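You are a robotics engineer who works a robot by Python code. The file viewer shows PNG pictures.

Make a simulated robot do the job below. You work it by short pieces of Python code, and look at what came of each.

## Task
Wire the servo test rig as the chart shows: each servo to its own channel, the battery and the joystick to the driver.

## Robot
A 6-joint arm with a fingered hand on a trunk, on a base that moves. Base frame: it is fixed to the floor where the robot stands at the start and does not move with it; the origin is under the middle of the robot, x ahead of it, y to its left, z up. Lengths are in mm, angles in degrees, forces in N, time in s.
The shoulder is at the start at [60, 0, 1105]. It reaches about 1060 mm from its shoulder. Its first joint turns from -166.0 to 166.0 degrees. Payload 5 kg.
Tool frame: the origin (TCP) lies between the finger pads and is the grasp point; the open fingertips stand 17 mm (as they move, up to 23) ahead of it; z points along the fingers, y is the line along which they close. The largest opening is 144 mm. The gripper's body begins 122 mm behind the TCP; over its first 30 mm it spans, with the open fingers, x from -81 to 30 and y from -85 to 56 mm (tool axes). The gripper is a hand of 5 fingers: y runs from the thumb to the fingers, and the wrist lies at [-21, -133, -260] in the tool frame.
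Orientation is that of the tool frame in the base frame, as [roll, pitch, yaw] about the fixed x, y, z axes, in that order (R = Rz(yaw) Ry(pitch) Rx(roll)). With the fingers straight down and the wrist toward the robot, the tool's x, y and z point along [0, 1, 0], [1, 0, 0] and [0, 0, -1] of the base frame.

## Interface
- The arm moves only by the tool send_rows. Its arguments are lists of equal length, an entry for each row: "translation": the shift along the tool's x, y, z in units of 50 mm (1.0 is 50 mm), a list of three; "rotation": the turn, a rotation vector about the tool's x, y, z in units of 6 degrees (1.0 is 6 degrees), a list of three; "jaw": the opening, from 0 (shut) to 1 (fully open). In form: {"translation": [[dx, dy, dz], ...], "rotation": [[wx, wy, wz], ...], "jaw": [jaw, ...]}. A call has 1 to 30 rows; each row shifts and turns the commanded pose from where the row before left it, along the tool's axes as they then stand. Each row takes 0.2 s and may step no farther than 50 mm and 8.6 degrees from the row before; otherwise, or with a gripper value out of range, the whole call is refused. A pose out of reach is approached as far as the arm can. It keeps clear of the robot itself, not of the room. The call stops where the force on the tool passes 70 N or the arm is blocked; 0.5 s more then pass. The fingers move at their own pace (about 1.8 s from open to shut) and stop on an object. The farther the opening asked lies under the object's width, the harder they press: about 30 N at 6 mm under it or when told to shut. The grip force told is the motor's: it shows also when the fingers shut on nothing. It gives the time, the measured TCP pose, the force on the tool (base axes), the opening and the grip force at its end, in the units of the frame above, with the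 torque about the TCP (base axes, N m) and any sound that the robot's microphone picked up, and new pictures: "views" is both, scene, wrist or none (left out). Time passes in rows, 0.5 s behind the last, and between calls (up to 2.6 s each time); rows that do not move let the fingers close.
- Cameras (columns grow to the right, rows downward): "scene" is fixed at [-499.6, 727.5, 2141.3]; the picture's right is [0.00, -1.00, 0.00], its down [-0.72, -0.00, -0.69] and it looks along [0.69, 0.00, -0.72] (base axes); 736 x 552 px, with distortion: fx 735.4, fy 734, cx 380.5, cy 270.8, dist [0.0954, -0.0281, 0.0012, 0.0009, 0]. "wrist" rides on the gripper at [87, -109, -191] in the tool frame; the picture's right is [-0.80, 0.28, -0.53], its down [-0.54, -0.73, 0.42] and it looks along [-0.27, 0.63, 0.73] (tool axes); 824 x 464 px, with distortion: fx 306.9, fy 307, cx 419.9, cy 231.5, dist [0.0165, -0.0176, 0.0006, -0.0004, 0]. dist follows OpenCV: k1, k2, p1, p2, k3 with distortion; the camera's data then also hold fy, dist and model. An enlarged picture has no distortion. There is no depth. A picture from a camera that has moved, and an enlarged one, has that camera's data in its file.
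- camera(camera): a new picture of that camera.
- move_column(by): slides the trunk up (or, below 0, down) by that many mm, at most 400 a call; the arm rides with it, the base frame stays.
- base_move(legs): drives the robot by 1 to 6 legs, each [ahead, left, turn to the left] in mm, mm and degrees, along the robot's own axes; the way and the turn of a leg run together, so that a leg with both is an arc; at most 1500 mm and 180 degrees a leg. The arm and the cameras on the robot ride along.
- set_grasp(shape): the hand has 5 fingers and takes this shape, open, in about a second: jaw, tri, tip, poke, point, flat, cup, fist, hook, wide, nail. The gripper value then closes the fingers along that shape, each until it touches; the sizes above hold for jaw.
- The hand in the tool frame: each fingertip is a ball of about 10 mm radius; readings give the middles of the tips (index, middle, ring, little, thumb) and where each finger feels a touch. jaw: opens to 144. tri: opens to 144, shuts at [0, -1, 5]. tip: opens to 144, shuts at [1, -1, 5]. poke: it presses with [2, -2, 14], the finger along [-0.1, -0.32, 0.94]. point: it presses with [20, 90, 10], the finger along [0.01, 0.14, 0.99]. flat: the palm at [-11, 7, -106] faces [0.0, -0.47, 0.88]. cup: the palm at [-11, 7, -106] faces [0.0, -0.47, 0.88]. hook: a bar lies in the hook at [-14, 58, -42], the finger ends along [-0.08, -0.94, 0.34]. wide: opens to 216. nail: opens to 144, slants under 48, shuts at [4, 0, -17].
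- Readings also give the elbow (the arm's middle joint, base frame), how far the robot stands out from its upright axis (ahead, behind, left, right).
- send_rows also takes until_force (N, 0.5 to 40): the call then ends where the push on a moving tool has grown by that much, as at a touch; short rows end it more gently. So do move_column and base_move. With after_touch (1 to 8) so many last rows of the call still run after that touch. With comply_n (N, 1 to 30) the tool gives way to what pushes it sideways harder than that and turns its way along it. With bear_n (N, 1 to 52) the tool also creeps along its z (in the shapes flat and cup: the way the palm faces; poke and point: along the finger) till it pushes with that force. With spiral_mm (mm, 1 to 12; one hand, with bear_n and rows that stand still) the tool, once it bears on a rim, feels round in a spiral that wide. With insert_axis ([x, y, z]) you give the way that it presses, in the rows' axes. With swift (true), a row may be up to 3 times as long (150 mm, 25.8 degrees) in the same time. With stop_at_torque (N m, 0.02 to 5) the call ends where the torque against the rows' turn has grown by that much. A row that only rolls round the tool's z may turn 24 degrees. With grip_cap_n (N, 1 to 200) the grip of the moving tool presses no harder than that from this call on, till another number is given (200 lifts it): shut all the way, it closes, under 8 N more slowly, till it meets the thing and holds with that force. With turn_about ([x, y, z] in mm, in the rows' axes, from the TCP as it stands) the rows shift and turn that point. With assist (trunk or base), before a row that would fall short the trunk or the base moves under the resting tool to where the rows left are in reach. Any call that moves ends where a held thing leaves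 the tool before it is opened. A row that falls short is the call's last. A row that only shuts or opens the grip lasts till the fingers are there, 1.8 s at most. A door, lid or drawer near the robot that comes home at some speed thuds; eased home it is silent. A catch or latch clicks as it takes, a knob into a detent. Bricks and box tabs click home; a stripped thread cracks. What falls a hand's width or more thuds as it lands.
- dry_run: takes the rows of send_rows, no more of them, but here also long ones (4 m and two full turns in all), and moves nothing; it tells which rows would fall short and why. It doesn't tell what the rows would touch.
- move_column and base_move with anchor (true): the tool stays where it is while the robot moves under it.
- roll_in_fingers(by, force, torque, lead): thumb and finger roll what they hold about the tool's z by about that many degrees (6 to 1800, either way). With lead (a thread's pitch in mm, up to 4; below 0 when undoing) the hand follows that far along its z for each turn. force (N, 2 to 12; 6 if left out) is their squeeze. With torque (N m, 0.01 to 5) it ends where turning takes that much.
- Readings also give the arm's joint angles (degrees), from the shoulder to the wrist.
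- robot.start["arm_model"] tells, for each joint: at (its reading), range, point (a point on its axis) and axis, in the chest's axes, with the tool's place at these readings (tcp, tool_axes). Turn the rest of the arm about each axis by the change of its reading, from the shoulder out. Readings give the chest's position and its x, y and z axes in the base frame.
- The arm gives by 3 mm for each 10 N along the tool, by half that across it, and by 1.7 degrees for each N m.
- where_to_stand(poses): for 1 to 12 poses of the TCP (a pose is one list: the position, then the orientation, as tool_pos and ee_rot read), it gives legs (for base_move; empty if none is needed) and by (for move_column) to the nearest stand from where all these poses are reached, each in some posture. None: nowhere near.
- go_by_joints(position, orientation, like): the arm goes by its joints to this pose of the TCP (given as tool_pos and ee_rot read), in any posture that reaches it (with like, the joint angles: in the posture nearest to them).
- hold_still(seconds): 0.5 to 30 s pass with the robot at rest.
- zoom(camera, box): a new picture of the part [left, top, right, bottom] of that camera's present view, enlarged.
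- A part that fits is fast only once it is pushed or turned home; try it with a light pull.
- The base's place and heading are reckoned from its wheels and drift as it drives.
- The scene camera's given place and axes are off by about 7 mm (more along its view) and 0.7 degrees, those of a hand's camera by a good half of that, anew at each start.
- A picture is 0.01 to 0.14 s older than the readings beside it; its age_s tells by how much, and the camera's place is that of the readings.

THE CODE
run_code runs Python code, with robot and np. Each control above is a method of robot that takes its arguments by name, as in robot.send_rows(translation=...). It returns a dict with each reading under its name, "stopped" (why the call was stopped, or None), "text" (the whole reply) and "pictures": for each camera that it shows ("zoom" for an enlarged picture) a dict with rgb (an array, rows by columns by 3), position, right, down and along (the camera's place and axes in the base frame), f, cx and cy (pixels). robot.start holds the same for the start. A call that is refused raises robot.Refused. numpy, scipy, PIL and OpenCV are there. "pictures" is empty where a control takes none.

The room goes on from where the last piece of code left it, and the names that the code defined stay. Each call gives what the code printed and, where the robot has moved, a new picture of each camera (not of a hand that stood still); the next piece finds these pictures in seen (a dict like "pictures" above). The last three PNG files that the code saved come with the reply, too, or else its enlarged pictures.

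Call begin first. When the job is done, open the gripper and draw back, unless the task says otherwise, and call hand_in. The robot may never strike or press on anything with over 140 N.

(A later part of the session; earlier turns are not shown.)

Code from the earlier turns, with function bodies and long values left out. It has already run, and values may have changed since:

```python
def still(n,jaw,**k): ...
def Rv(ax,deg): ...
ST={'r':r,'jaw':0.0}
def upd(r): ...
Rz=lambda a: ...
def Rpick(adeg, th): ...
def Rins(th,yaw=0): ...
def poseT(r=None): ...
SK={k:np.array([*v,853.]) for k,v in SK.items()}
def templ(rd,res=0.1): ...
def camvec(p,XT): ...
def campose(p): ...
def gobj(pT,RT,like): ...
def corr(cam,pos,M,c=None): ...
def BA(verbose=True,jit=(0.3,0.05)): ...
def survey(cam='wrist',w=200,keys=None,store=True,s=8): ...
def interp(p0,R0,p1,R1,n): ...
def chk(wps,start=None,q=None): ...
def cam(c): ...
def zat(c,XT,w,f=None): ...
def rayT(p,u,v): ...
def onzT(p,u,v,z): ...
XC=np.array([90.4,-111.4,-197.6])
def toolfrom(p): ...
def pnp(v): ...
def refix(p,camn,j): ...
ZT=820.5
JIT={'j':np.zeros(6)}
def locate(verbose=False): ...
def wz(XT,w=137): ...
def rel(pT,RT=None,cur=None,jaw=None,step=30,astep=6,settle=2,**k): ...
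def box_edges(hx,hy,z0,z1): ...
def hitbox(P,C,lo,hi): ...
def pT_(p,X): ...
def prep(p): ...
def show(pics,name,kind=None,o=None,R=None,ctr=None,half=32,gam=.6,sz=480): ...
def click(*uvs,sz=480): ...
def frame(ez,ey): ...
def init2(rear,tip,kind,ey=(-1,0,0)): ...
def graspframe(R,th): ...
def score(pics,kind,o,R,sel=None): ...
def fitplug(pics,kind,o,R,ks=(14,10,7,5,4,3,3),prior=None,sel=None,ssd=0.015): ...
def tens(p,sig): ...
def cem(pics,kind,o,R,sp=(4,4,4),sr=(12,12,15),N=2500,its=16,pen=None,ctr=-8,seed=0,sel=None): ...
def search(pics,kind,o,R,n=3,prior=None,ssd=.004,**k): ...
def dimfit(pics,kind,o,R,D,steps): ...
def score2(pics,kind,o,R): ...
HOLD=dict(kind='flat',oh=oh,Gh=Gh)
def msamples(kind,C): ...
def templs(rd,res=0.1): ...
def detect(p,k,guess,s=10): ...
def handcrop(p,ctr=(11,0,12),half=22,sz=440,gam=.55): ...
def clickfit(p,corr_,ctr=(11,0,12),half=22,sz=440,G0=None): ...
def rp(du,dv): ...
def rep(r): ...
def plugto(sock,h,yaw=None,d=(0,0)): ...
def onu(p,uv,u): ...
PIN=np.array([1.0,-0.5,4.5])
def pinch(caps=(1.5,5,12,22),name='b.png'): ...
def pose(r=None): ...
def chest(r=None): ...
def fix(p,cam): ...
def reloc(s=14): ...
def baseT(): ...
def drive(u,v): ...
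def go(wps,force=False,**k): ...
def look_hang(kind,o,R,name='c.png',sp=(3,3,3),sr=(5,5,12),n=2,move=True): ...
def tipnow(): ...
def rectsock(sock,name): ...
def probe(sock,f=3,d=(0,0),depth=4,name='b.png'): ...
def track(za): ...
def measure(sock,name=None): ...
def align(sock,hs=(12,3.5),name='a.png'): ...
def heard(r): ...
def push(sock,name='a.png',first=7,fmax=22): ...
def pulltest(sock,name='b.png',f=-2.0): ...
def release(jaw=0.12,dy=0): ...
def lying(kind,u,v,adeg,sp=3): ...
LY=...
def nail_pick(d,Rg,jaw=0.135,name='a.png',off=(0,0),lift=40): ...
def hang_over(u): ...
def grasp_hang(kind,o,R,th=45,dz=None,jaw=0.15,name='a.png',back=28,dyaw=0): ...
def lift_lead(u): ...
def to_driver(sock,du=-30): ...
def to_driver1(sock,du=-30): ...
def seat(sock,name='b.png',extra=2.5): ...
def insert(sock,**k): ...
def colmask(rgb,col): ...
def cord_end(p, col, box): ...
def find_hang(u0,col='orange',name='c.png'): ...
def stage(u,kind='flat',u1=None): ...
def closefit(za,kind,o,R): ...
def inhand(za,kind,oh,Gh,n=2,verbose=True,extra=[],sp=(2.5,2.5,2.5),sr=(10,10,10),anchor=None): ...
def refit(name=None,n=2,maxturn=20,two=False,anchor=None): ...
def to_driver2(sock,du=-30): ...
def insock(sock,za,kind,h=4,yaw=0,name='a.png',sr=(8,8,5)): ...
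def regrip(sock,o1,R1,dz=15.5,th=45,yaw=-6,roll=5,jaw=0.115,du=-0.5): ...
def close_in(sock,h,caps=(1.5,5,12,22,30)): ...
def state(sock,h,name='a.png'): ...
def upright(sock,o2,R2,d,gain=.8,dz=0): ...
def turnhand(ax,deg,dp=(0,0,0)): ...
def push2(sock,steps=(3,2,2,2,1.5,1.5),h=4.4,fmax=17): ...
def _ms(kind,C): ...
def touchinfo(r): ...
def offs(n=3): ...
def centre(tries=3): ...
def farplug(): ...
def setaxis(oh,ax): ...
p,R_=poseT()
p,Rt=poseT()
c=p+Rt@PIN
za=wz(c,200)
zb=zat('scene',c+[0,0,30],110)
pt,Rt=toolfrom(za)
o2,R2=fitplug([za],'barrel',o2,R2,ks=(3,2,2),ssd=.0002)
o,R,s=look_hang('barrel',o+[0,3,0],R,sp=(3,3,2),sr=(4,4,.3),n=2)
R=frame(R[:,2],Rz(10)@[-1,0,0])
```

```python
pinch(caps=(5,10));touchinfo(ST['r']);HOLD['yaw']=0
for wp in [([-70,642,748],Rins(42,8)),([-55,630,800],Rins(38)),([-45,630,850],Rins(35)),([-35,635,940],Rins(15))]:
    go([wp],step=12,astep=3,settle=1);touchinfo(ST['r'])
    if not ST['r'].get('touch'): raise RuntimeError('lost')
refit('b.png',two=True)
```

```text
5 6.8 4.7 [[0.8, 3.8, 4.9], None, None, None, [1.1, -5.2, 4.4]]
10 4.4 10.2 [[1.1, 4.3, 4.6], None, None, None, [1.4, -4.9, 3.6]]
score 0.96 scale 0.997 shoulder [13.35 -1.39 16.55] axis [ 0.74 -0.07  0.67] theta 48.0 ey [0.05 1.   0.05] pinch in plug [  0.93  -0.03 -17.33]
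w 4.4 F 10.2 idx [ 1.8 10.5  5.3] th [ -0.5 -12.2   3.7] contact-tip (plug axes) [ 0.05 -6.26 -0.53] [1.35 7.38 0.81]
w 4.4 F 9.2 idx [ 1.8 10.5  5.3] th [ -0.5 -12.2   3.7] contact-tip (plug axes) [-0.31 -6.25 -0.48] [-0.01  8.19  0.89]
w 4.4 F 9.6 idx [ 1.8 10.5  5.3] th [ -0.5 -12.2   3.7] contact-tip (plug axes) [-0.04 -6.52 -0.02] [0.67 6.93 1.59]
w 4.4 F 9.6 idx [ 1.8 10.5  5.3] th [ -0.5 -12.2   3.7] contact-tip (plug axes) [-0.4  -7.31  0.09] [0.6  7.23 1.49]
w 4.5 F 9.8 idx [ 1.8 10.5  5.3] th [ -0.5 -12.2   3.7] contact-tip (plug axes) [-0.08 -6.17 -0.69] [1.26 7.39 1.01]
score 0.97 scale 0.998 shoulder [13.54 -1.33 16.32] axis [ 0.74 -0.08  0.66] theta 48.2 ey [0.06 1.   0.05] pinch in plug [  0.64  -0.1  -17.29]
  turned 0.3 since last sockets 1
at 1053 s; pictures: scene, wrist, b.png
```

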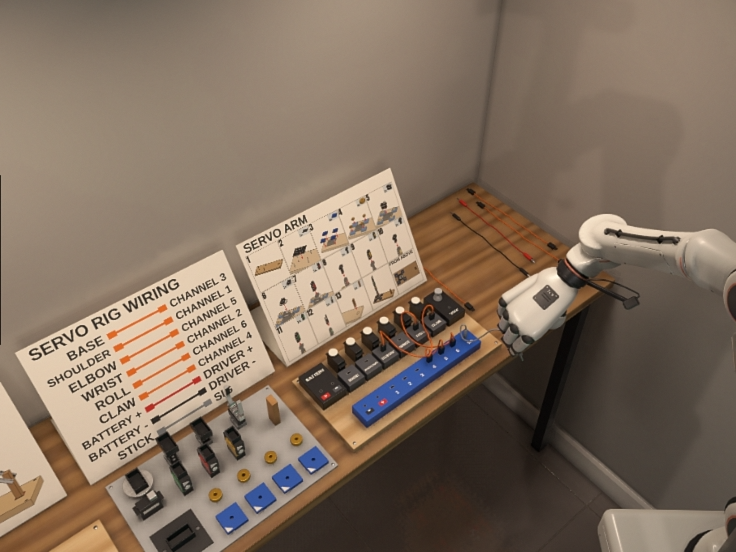

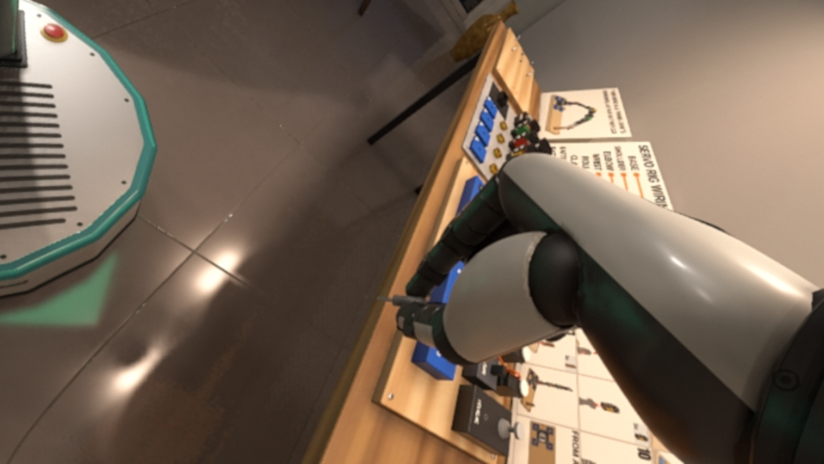

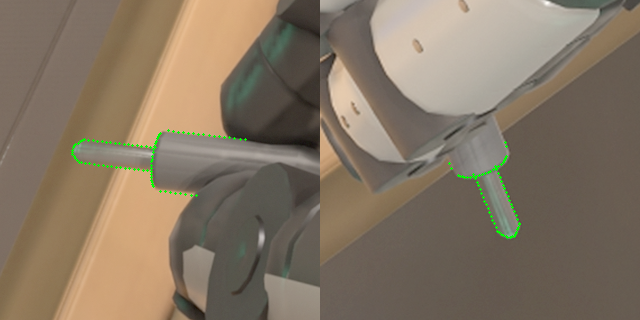

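```python
HOLD['yaw']=3;pt,Rt=plugto('STICK',25);print(pt,pt+Rt@XC)
go([([-35,690,1010],Rins(30)),([-40,770,1040],Rins(38)),([-15,815,990],Rins(45)),(pt+[4,-12,14],Rt),(pt,Rt)],step=10,astep=3,settle=0,until_force=4);upd(still(2,0));touchinfo(ST['r'])
measure('STICK','b.png')
c=SK['STICK']+[-10,-20,15];show([zat('scene',c,110),wz(c,280)],'a.png',ctr=c,half=80,sz=550)
```

```text
[-20.77 848.22 925.51] [106.48 647.36 981.09]
w 4.7 F 9.5 idx [ 1.8 10.5  5.3] th [  1.1 -12.7   3.9] contact-tip (plug axes) [ 0.01 -6.69  0.37] [ 0.4   7.11 -0.09]
  track score 0.98 shift [ 0.03  0.16 -0.04] turn 0.3
  n 8 tip-socket [-0.24 -0.97 26.57] axis [-0.    0.01 -1.  ] twist 3.3
at 1070 s; pictures: scene, wrist, b.png, a.png
```

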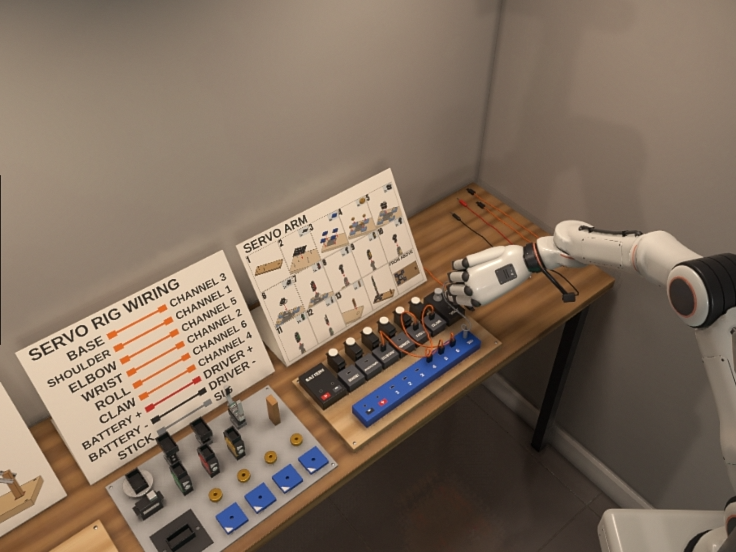

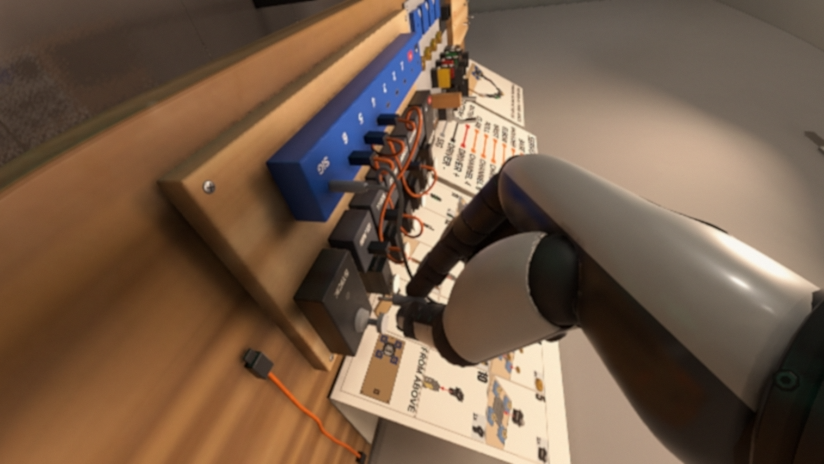

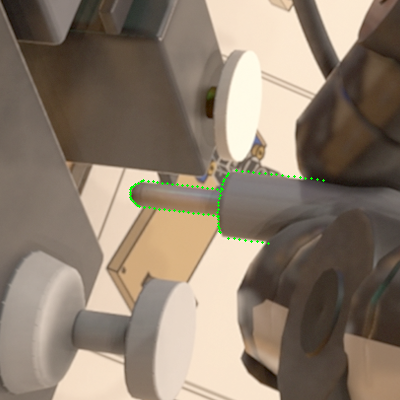

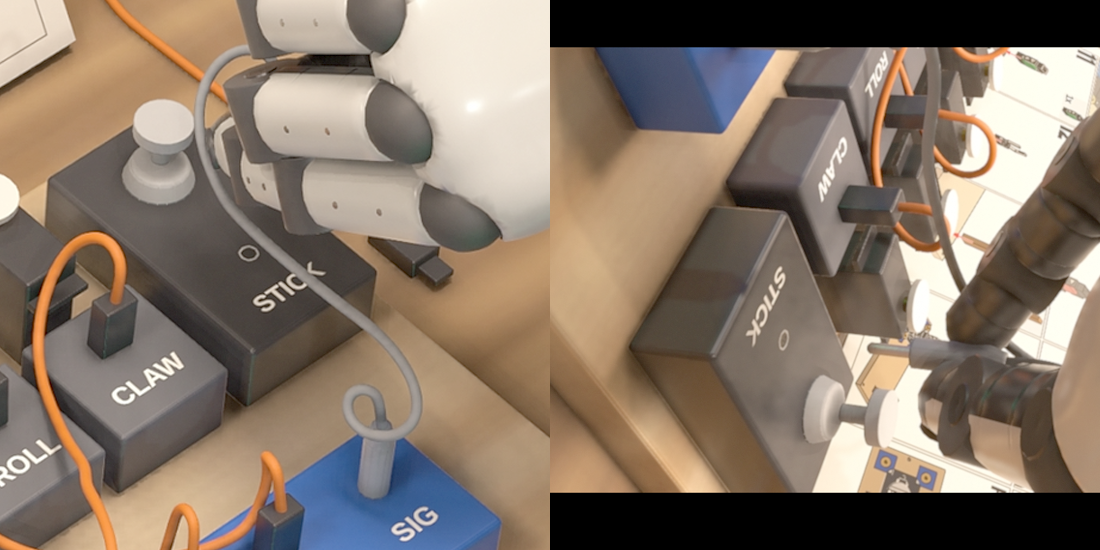

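```python
align('STICK',hs=(10,3.5),name='b.png');probe('STICK',f=2.5,depth=5,name='a.png')
```

```text
track score 1.00 shift [-0.01 -0.03  0.03] turn 0.2
  n 8 tip-socket [-0.58 -0.14 10.11] axis [-0.   -0.01 -1.  ] twist 2.9
  track score 1.00 shift [-0.    0.02  0.01] turn 0.0
  n 6 tip-socket [-0.13 -0.93  3.75] axis [-0.  0. -1.] twist 3.3
{'contact_force': [-0.1, 0.7, 2.7], 'touch': [[2.4, 3.6, 5.9], None, None, None, [1.1, -4.6, 3.4]], 'width': 5.3, 'gripper_force': 10.2} [] None
tip by hand pose [-1.    1.88 -5.01] 5
at 1075 s; pictures: scene, wrist, b.png, a.png
```

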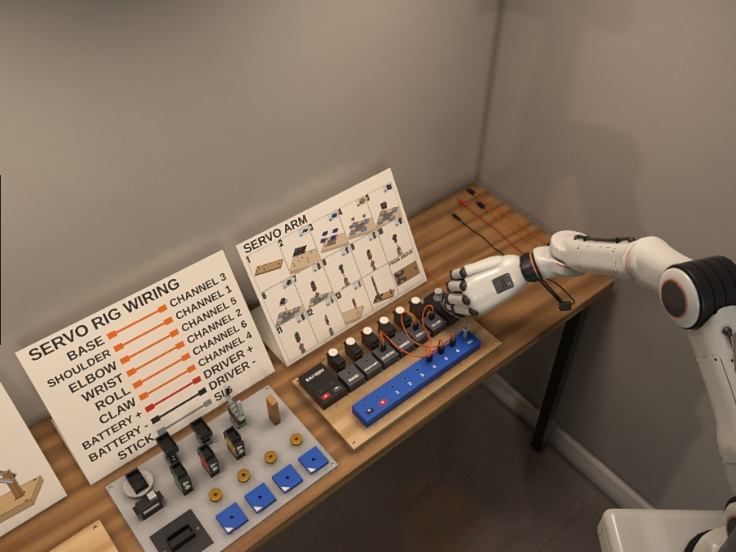

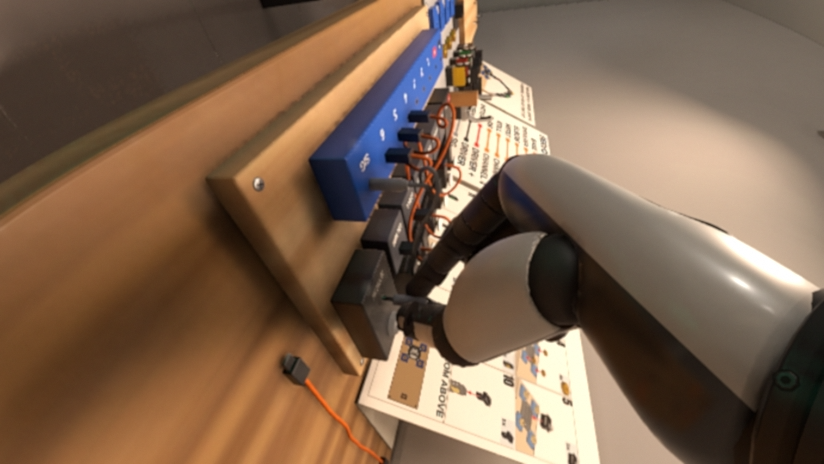

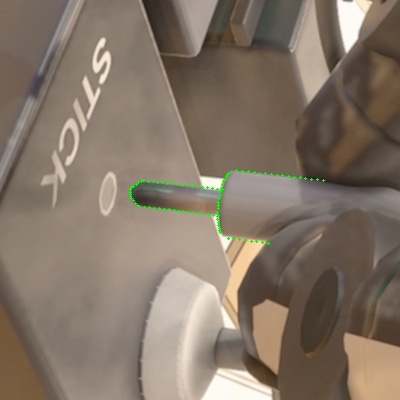

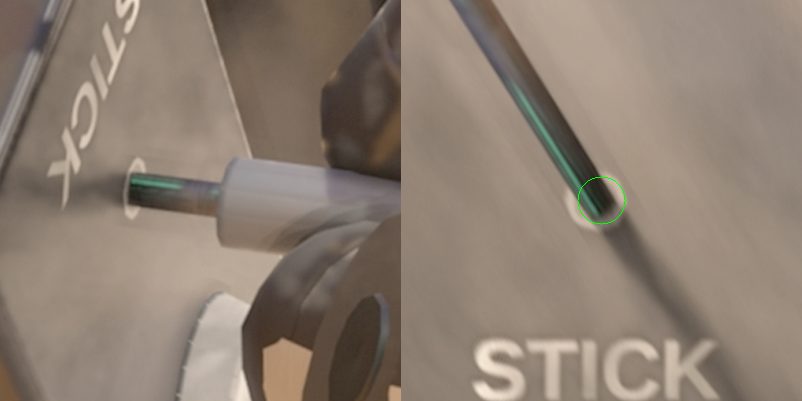

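```python
def barrel_home(sock,cap=16):
    p,R=ST['cur'];r=rel(p+[0,0,-5],R,step=.8,settle=1,until_force=4);rep(r)
    if not ST.get('cur'): ST['cur']=poseT()
    r=upd(still(2,0,grip_cap_n=cap));touchinfo(r)
    ok=push(sock,name='b.png',first=3,fmax=17);touchinfo(ST['r'])
    return ok
ok=barrel_home('STICK');print(ok)
```

```text
{'contact_force': [-1.6, 0.1, 3.5], 'touch': [[2.3, 4.4, 4.6], None, None, None, [-0.5, -3.7, 3.5]], 'width': 5.2, 'gripper_force': 9.7} [] None
w 3.8 F 16.0 idx [ 2.  10.9  5.7] th [ -0.1 -12.4   3.9] contact-tip (plug axes) [ 0.55 -5.86 -0.6 ] [ 0.71  9.18 -0.64]
push 3 [-1.5, 1.0, 5.3] [] [[0.2, 5.2, 5.1], None, None, None, [0.2, -4.4, 3.9]]
push 5 [-1.6, 0.9, 8.2] [] [[1.4, 4.9, 4.5], None, None, None, [0.4, -4.3, 3.8]]
push 7 [-1.7, 0.7, 9.0] [] [[1.0, 5.0, 5.8], None, None, None, [-1.0, -2.9, 3.7]]
push 8.5 [-1.6, -0.9, 6.4] ['heard: snap'] [[0.6, 5.5, 5.4], None, None, None, [0.1, -4.3, 4.6]]
tip by hand pose [  0.76   0.88 -15.99]
w 4.1 F 16.1 idx [ 1.9 12.1  6. ] th [ -0.9 -11.9   4.1] contact-tip (plug axes) [-0.42 -6.68 -0.88] [0.3  7.66 0.52]
True
at 1082 s; pictures: scene, wrist, b.png
```

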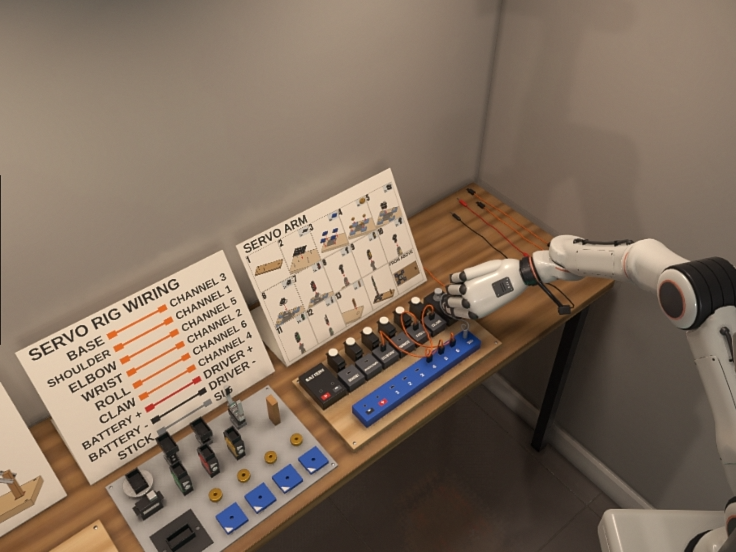

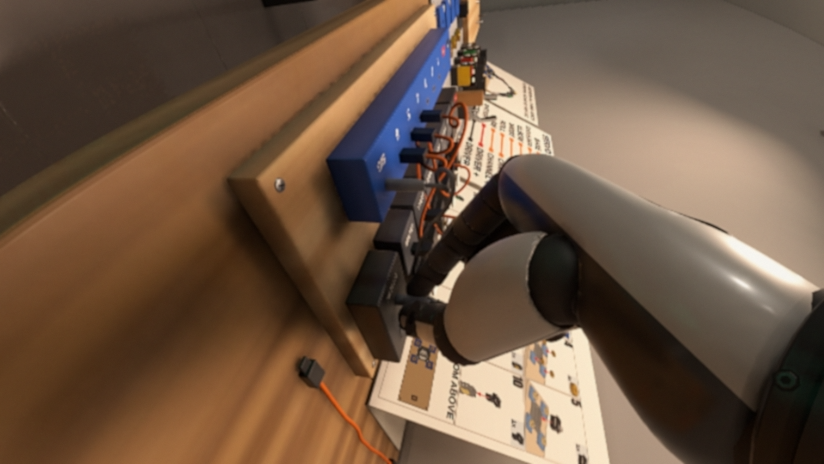

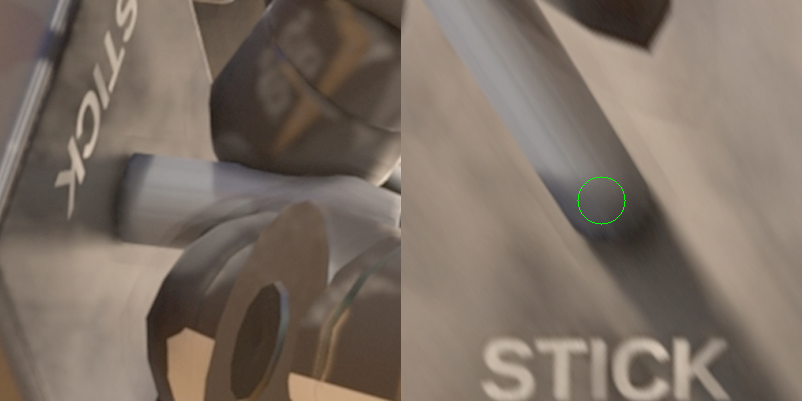

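```python
def fz(): return (ST['r'].get('mean force') or ST['r']['contact_force'])[2]
def seat2(sock,name='b.png',extra=1.5,pull=True):
    p,R=ST['cur'];r=rel(p+[0,0,-extra],R,step=.7,settle=3);print('seat',r.get('mean force'))
    if pull:
        for i in range(10):
            p,R=ST['cur'];r=rel(p+[0,0,float(np.clip((fz()+1.2)*.28,.5,2.5))],R,step=.8,settle=3)
            if fz()<-.9: break
        print('pull',r.get('mean force'),heard(r))
        p,R=ST['cur'];r=rel(p+[0,0,-4.5],R,step=.9,settle=3);print('back down',r.get('mean force'),heard(r))
    c=ST['cur'];locate();rectsock(sock,name);ST['cur']=c
seat2('STICK');release(jaw=0.115,dy=0.5)
go([([-10,740,1010],Rins(35))],step=12,astep=4,settle=0,until_force=3)
go([([-20,660,1020],Rins(20))],step=20,astep=4)
c=np.array([-80,810,880.]);show([zat('scene',c,130)],'a.png',ctr=c,half=120,sz=700)
```

```text
seat [-2.55, 0.65, 8.15]
pull [-2.33, 0.45, -1.95] []
back down [-4.47, -0.53, 5.98] []
{'contact_force': [-0.2, -0.5, -0.4], 'touch': None, 'width': 17.4, 'gripper_force': 0.1} [] None
at 1102 s; pictures: scene, wrist, b.png, a.png
```

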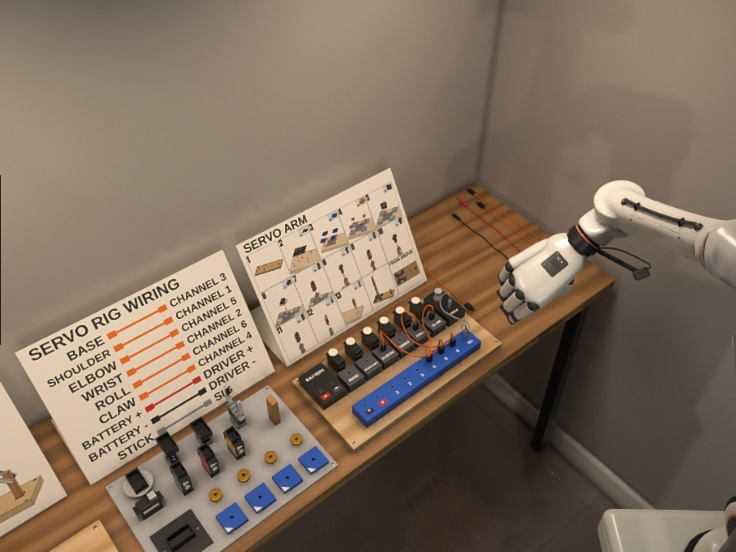

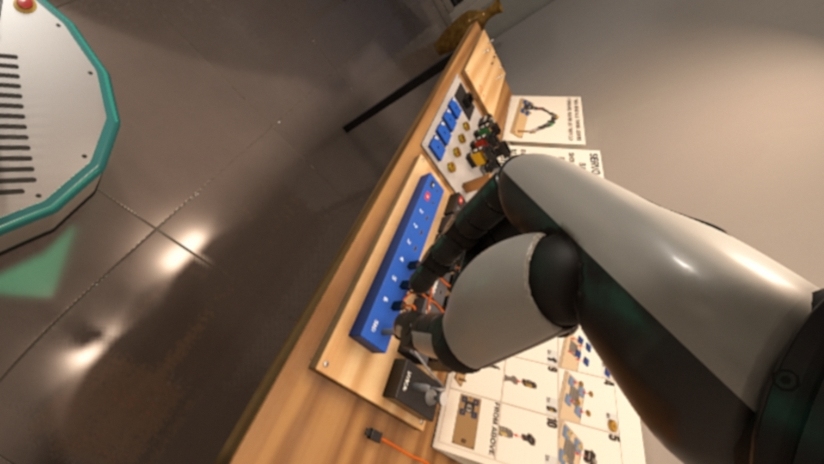

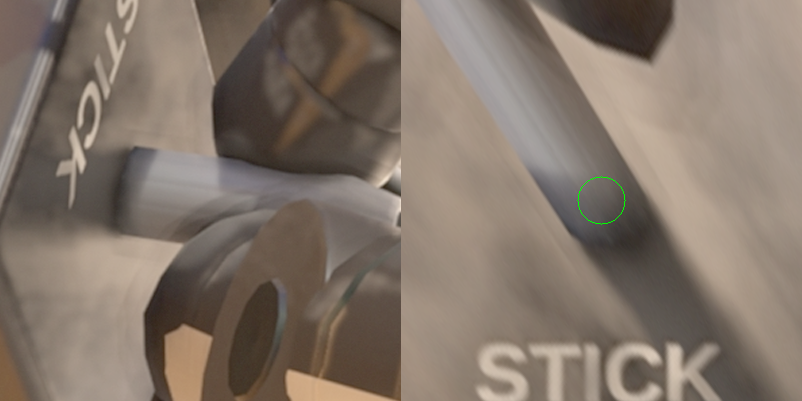

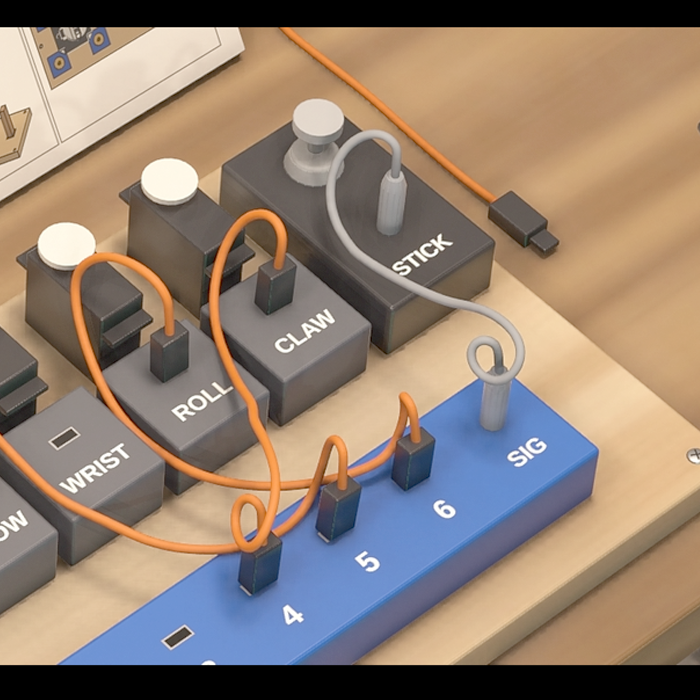

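```python
upd(robot.set_grasp(shape='poke'));print(ST['r']['fingertips'],ST['r']['width'])
drive(0,170);reloc()
PK=np.array([2,-2,14.]);PKD=np.array([-.1,-.32,.94]);PKC=PK-10*PKD
Rk=Rv([0,1,0],15)@Rpick(-90,90);print(Rk@PKD)
c=LY['o3N']['c'];tgt=np.r_[c[:2],ZT+8+10]
print(chk([(tgt+[0,0,60]-Rk@PKC,Rk),(tgt-Rk@PKC,Rk),(tgt+[28,-80,0]-Rk@PKC,Rk)]))
```

```text
[[2.2, 8.2, 6.6], [-13.3, -5.1, -59.4], [-34.6, -9.3, -72.0], [-55.1, -12.4, -78.3], [12.2, -1.9, -56.3]] 0.2
base [  7.21 173.25] None
10 offset [5.68 0.95] sd [0.53 0.2 ]
reloc [-2.    1.23  0.1 ] inliers 10 of 10
[ 0.07  0.1  -0.99]
{'ok': True, 'margin': 53, 'jump': 6, 'err': np.float64(0.0), 'umax': 272, 'q6min': 84, 'q': array([ -17.,   49.,    0.,   85., -104.,  -93.,   72.])}
at 1106 s; pictures: scene, wrist, 2424_zoom.png, 2425_zoom.png, 2426_zoom.png
```

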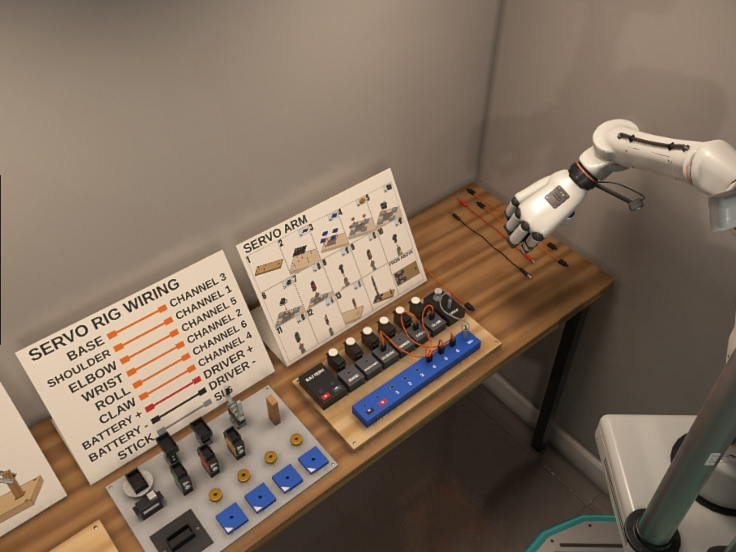

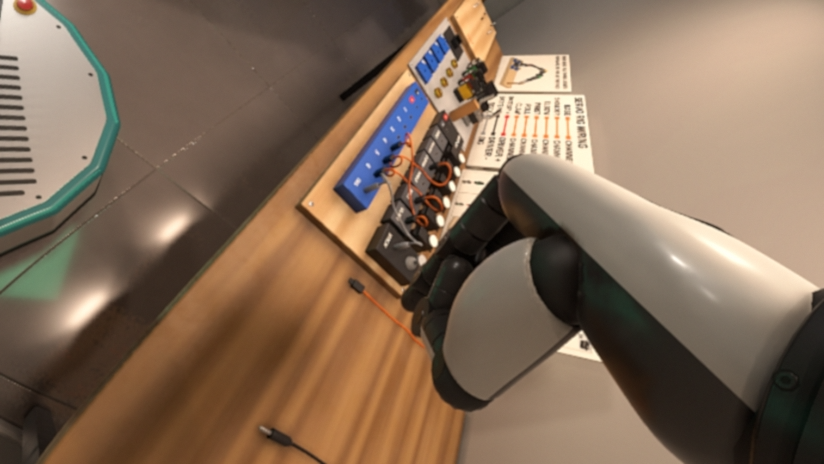

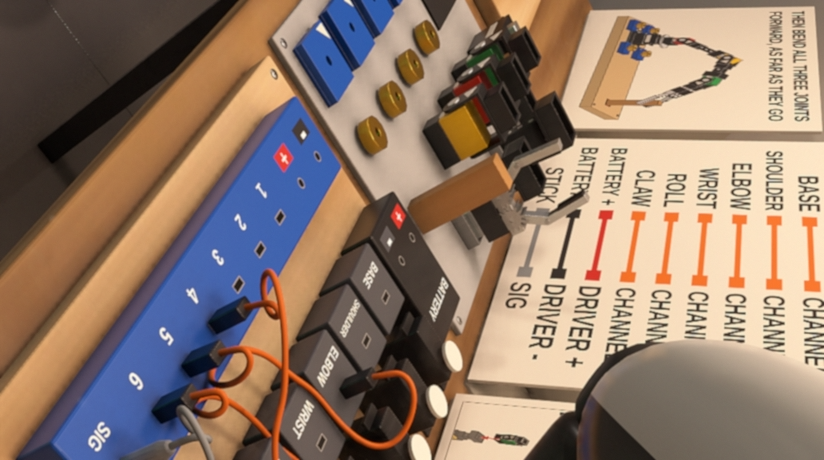

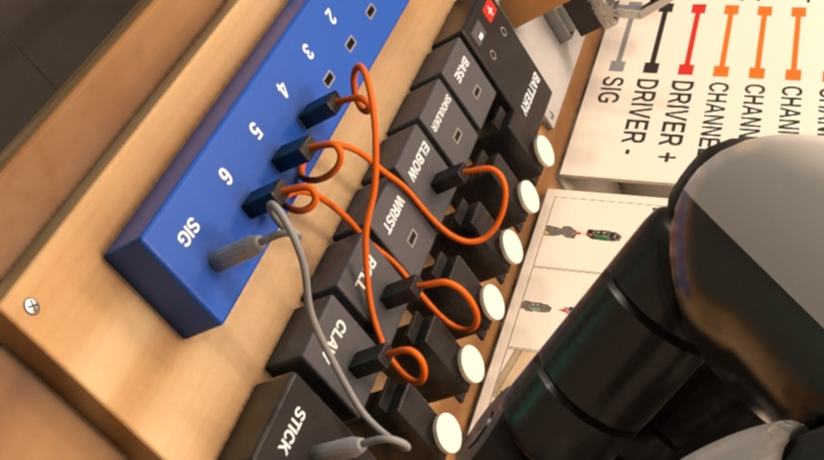

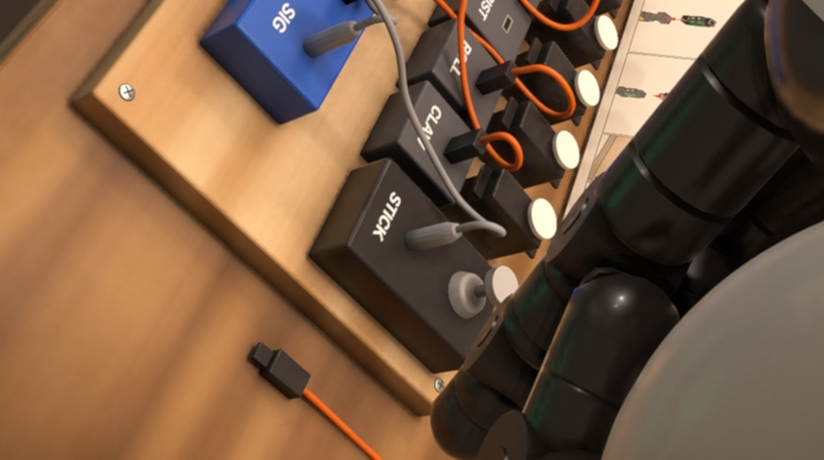

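```python
upd(still(2,ST['jaw']));print(ST['r']['fingertips'])
PKC=np.array([2.,7.8,6.3]);Rk=Rv([0,1,0],22)@Rpick(-90,90)
go([(tgt+[25,-20,80]-Rk@PKC,Rk)],step=18,astep=4);locate(True)
go([(tgt+[0,0,15]-Rk@PKC,Rk)],step=8,until_force=3);locate(True);print(ST['r']['fingertips'])
show([wz(tgt,220),zat('scene',tgt+[0,0,20],110)],'a.png',ctr=tgt,half=70,sz=550)
```

```text
[[2.3, 1.3, 4.0], [-12.9, -4.9, -65.7], [-34.8, -9.8, -78.1], [-53.5, -11.4, -87.6], [7.6, -3.9, -59.4]]
locate 8 [ 78.53 829.12 922.66] reading [ 78.81 830.46 923.3 ]
locate 5 [ 55.07 851.23 855.29] reading [ 56.07 852.59 855.8 ]
[[2.3, 1.3, 4.0], [-12.9, -4.9, -65.7], [-34.8, -9.8, -78.1], [-53.5, -11.4, -87.6], [7.6, -3.9, -59.4]]
at 1116 s; pictures: scene, wrist, a.png
```

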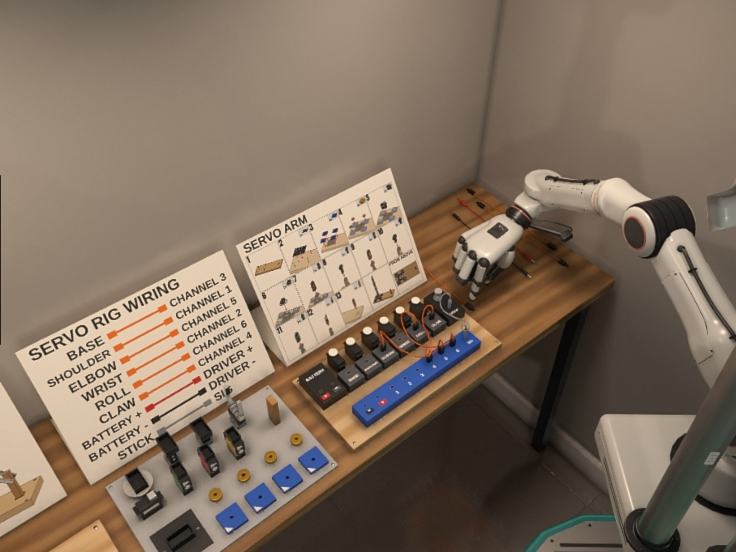

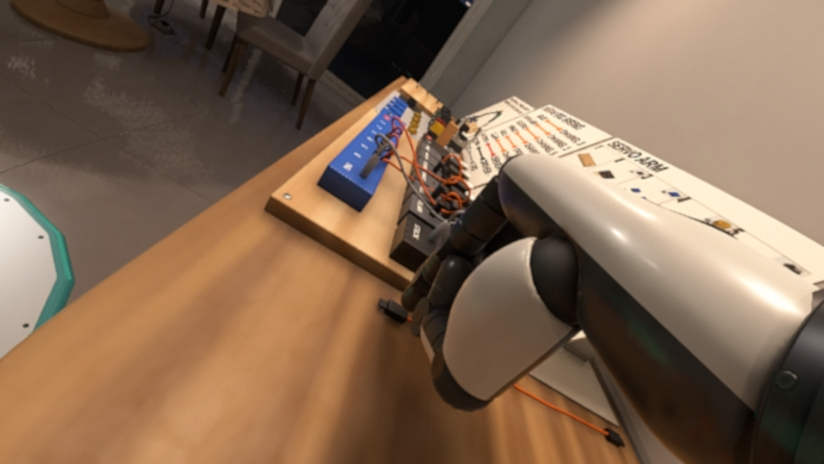

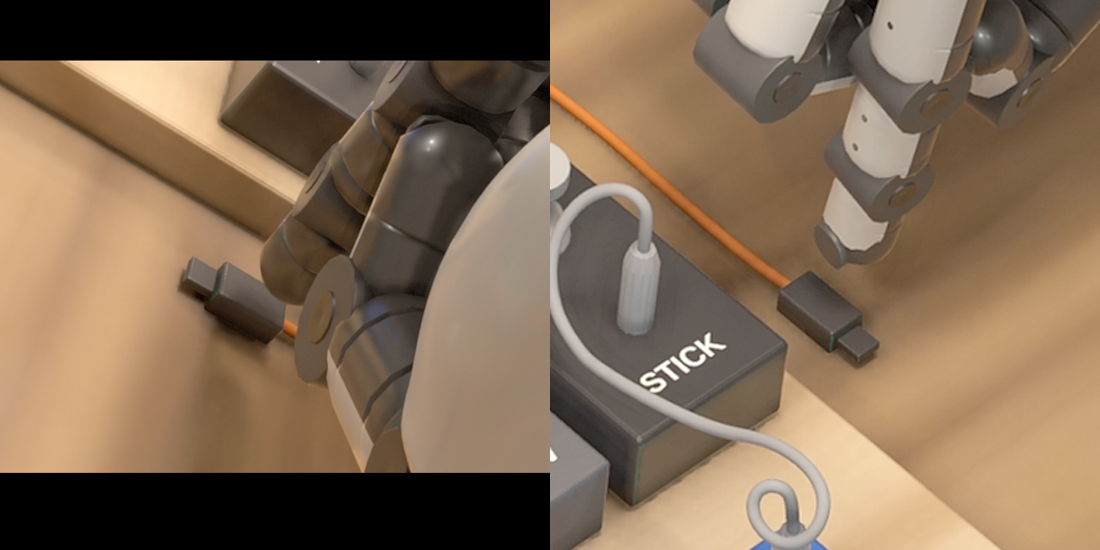

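```python
PKC=np.array([2.3,1.3,4.0])
rel(tgt+[0,-2,6]-Rk@PKC,Rk,step=4,settle=1)
r=rel(tgt+[0,-2,-7]-Rk@PKC,Rk,step=1,settle=0,until_force=2);rep(r);p,R=poseT();print(p+R@PKC-tgt)
r=rel(p+[6,-20,0],R,cur=(p,R),step=3,settle=0,bear_n=2);rep(r);ST['cur']=None;p,R=poseT();print(p+R@PKC-tgt)
show([wz(tgt,220),zat('scene',tgt+[0,0,20],110)],'a.png',ctr=tgt,half=70,sz=550)
```

```text
STOP stopped in row 9: the force on the tool changed by as much as was asked; the commanded pose now lies on the row's line, as far along as the tool got
{'contact_force': [0.6, 0.2, 1.7], 'touch': [[2.2, -2.8, 13.6], None, None, None, None], 'width': 0.2, 'gripper_force': 0.1} [] stopped in row 9: the force on the tool changed by as much as was asked; the commanded pose now lies on the row's line, as far along as the tool got
[ 1.56 -0.99  0.17]
{'contact_force': [-1.3, 0.8, 1.6], 'touch': [[-1.6, 1.6, 12.4], None, None, None, None], 'width': 0.2, 'gripper_force': 0.0} [] None
[  5.09 -19.68  -2.53]
at 1122 s; pictures: scene, wrist, a.png
```

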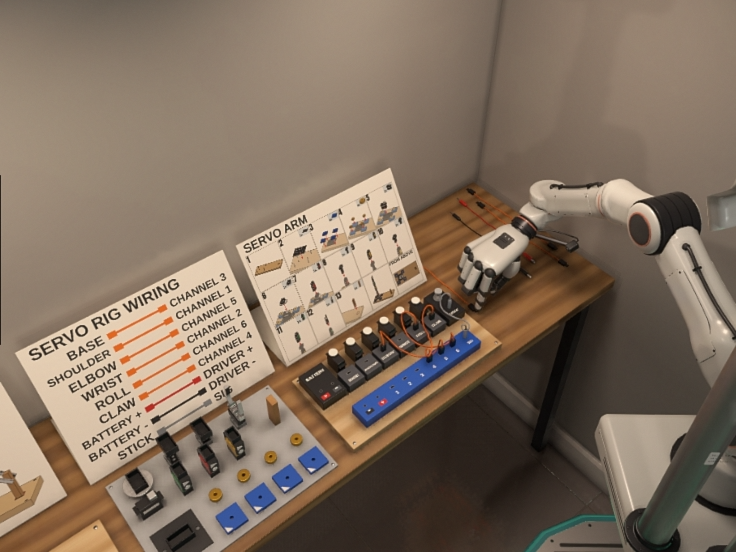

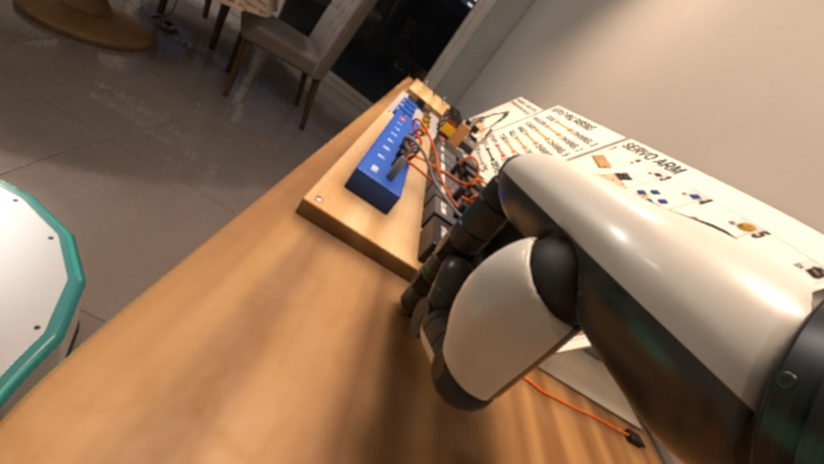

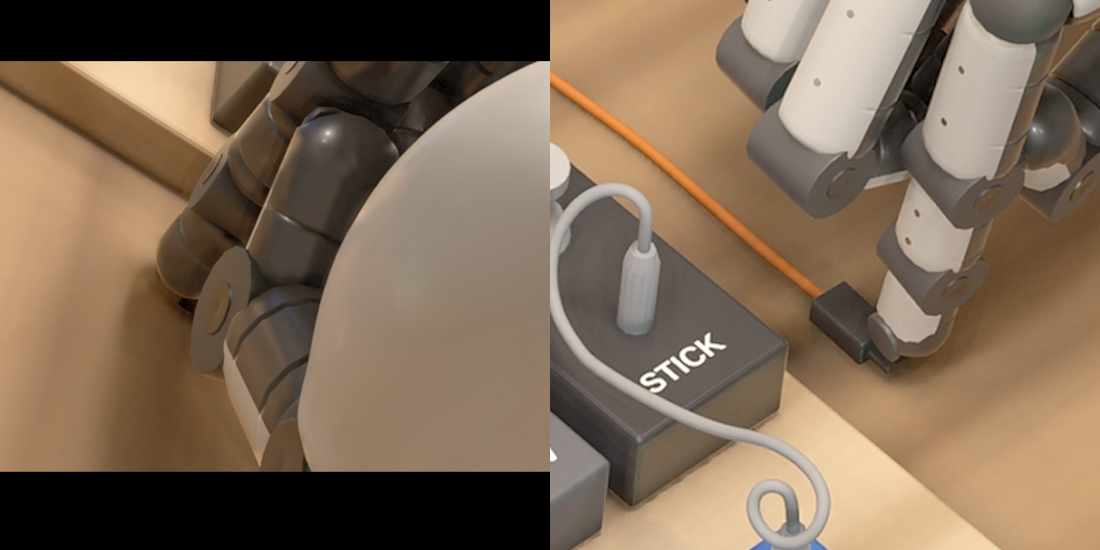

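```python
rel(p+[0,0,40],R,cur=(p,R),step=8);p,R=ST['cur'];go([(p+[40,-20,30],R)],step=15);locate(True)
d=LY['o3N']=lying('flat',51,842,-90);c=d['c']
Rk=Rv([0,1,0],26)@Rpick(-90,90)
s0=np.array([c[0]-6-12,c[1]+3,ZT+12.5]);print(s0)
go([(s0+[3,0,45]-Rk@PKC,Rk)],step=12);locate(True)
go([(s0-Rk@PKC,Rk)],step=4,until_force=2);p,R=locate(True);print(p+R@PKC-s0)
show([wz(c,220),zat('scene',c+[0,0,20],110)],'a.png',ctr=c,half=70,sz=550)
```

```text
locate 8 [ 94.26 809.35 909.22] reading [ 93.98 812.01 909.1 ]
flat centre [ 48.88 840.95 824.51] dir -92.3 score 0.99 scale 1.002
[ 30.88 843.95 833.  ]
locate 6 [ 36.55 845.43 881.1 ] reading [ 36.3  845.82 880.8 ]
locate 4 [ 32.8  847.66 835.89] reading [ 34.41 849.67 835.5 ]
[-1.    1.41 -0.13]
at 1130 s; pictures: scene, wrist, a.png
```

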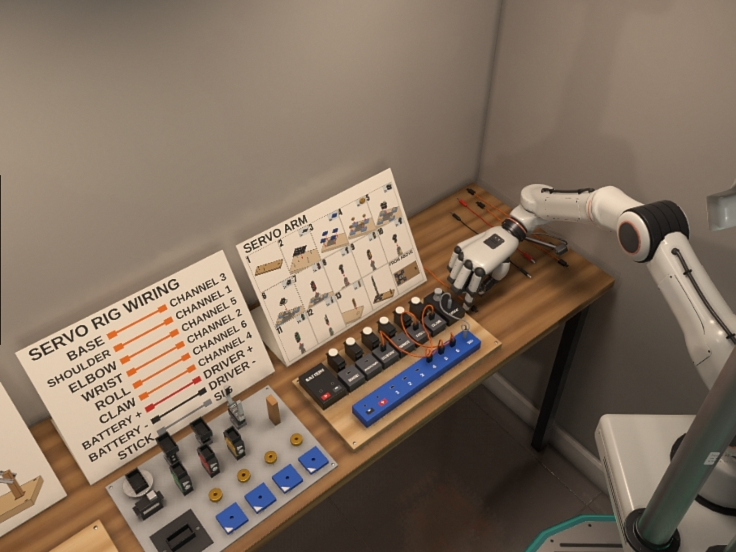

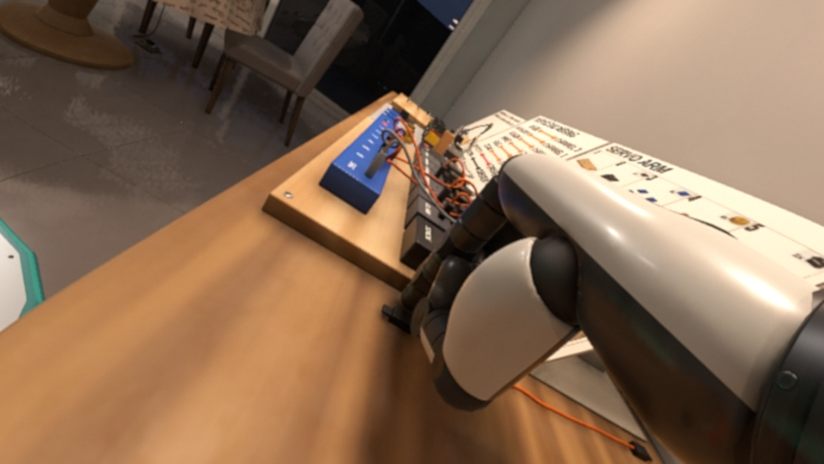

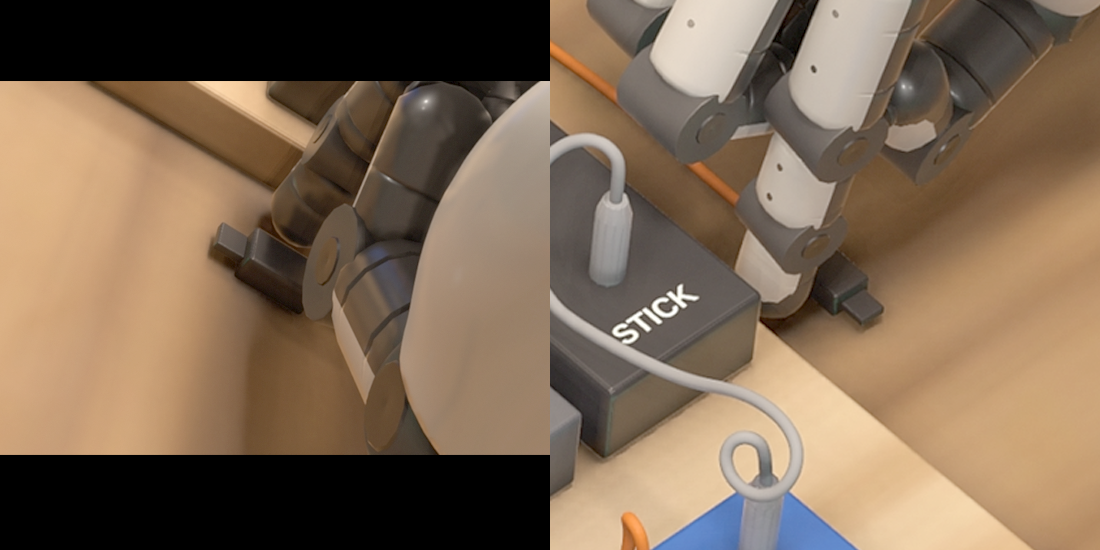

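```python
r=rel(s0+[45,-5,0]-Rk@PKC,Rk,step=3,settle=1,until_force=4);rep(r)
show([wz(c+[40,0,0],220),zat('scene',c+[40,0,20],110)],'b.png',ctr=c+[40,0,0],half=70,sz=500)
p,R=poseT();rel(p+[-4,0,30],R,cur=(p,R),step=6,settle=0);go([([140,760,960],Rins(5))],step=18,astep=4)
show([zat('scene',c+[40,0,0],110)],'a.png',ctr=c+[40,0,0],half=70,sz=500)
d=LY['o3N']=lying('flat',c[0]+40,c[1]-3,-90,sp=5);show([d['z']],'c.png','flat',d['o'],d['R'],half=35,sz=400)
```

```text
{'contact_force': [-0.6, -0.3, 0.3], 'touch': None, 'width': 0.2, 'gripper_force': 0.0} [] None
flat centre [ 89.64 846.21 824.51] dir -65.6 score 0.99 scale 1.008
at 1137 s; pictures: scene, wrist, b.png, a.png, c.png
```

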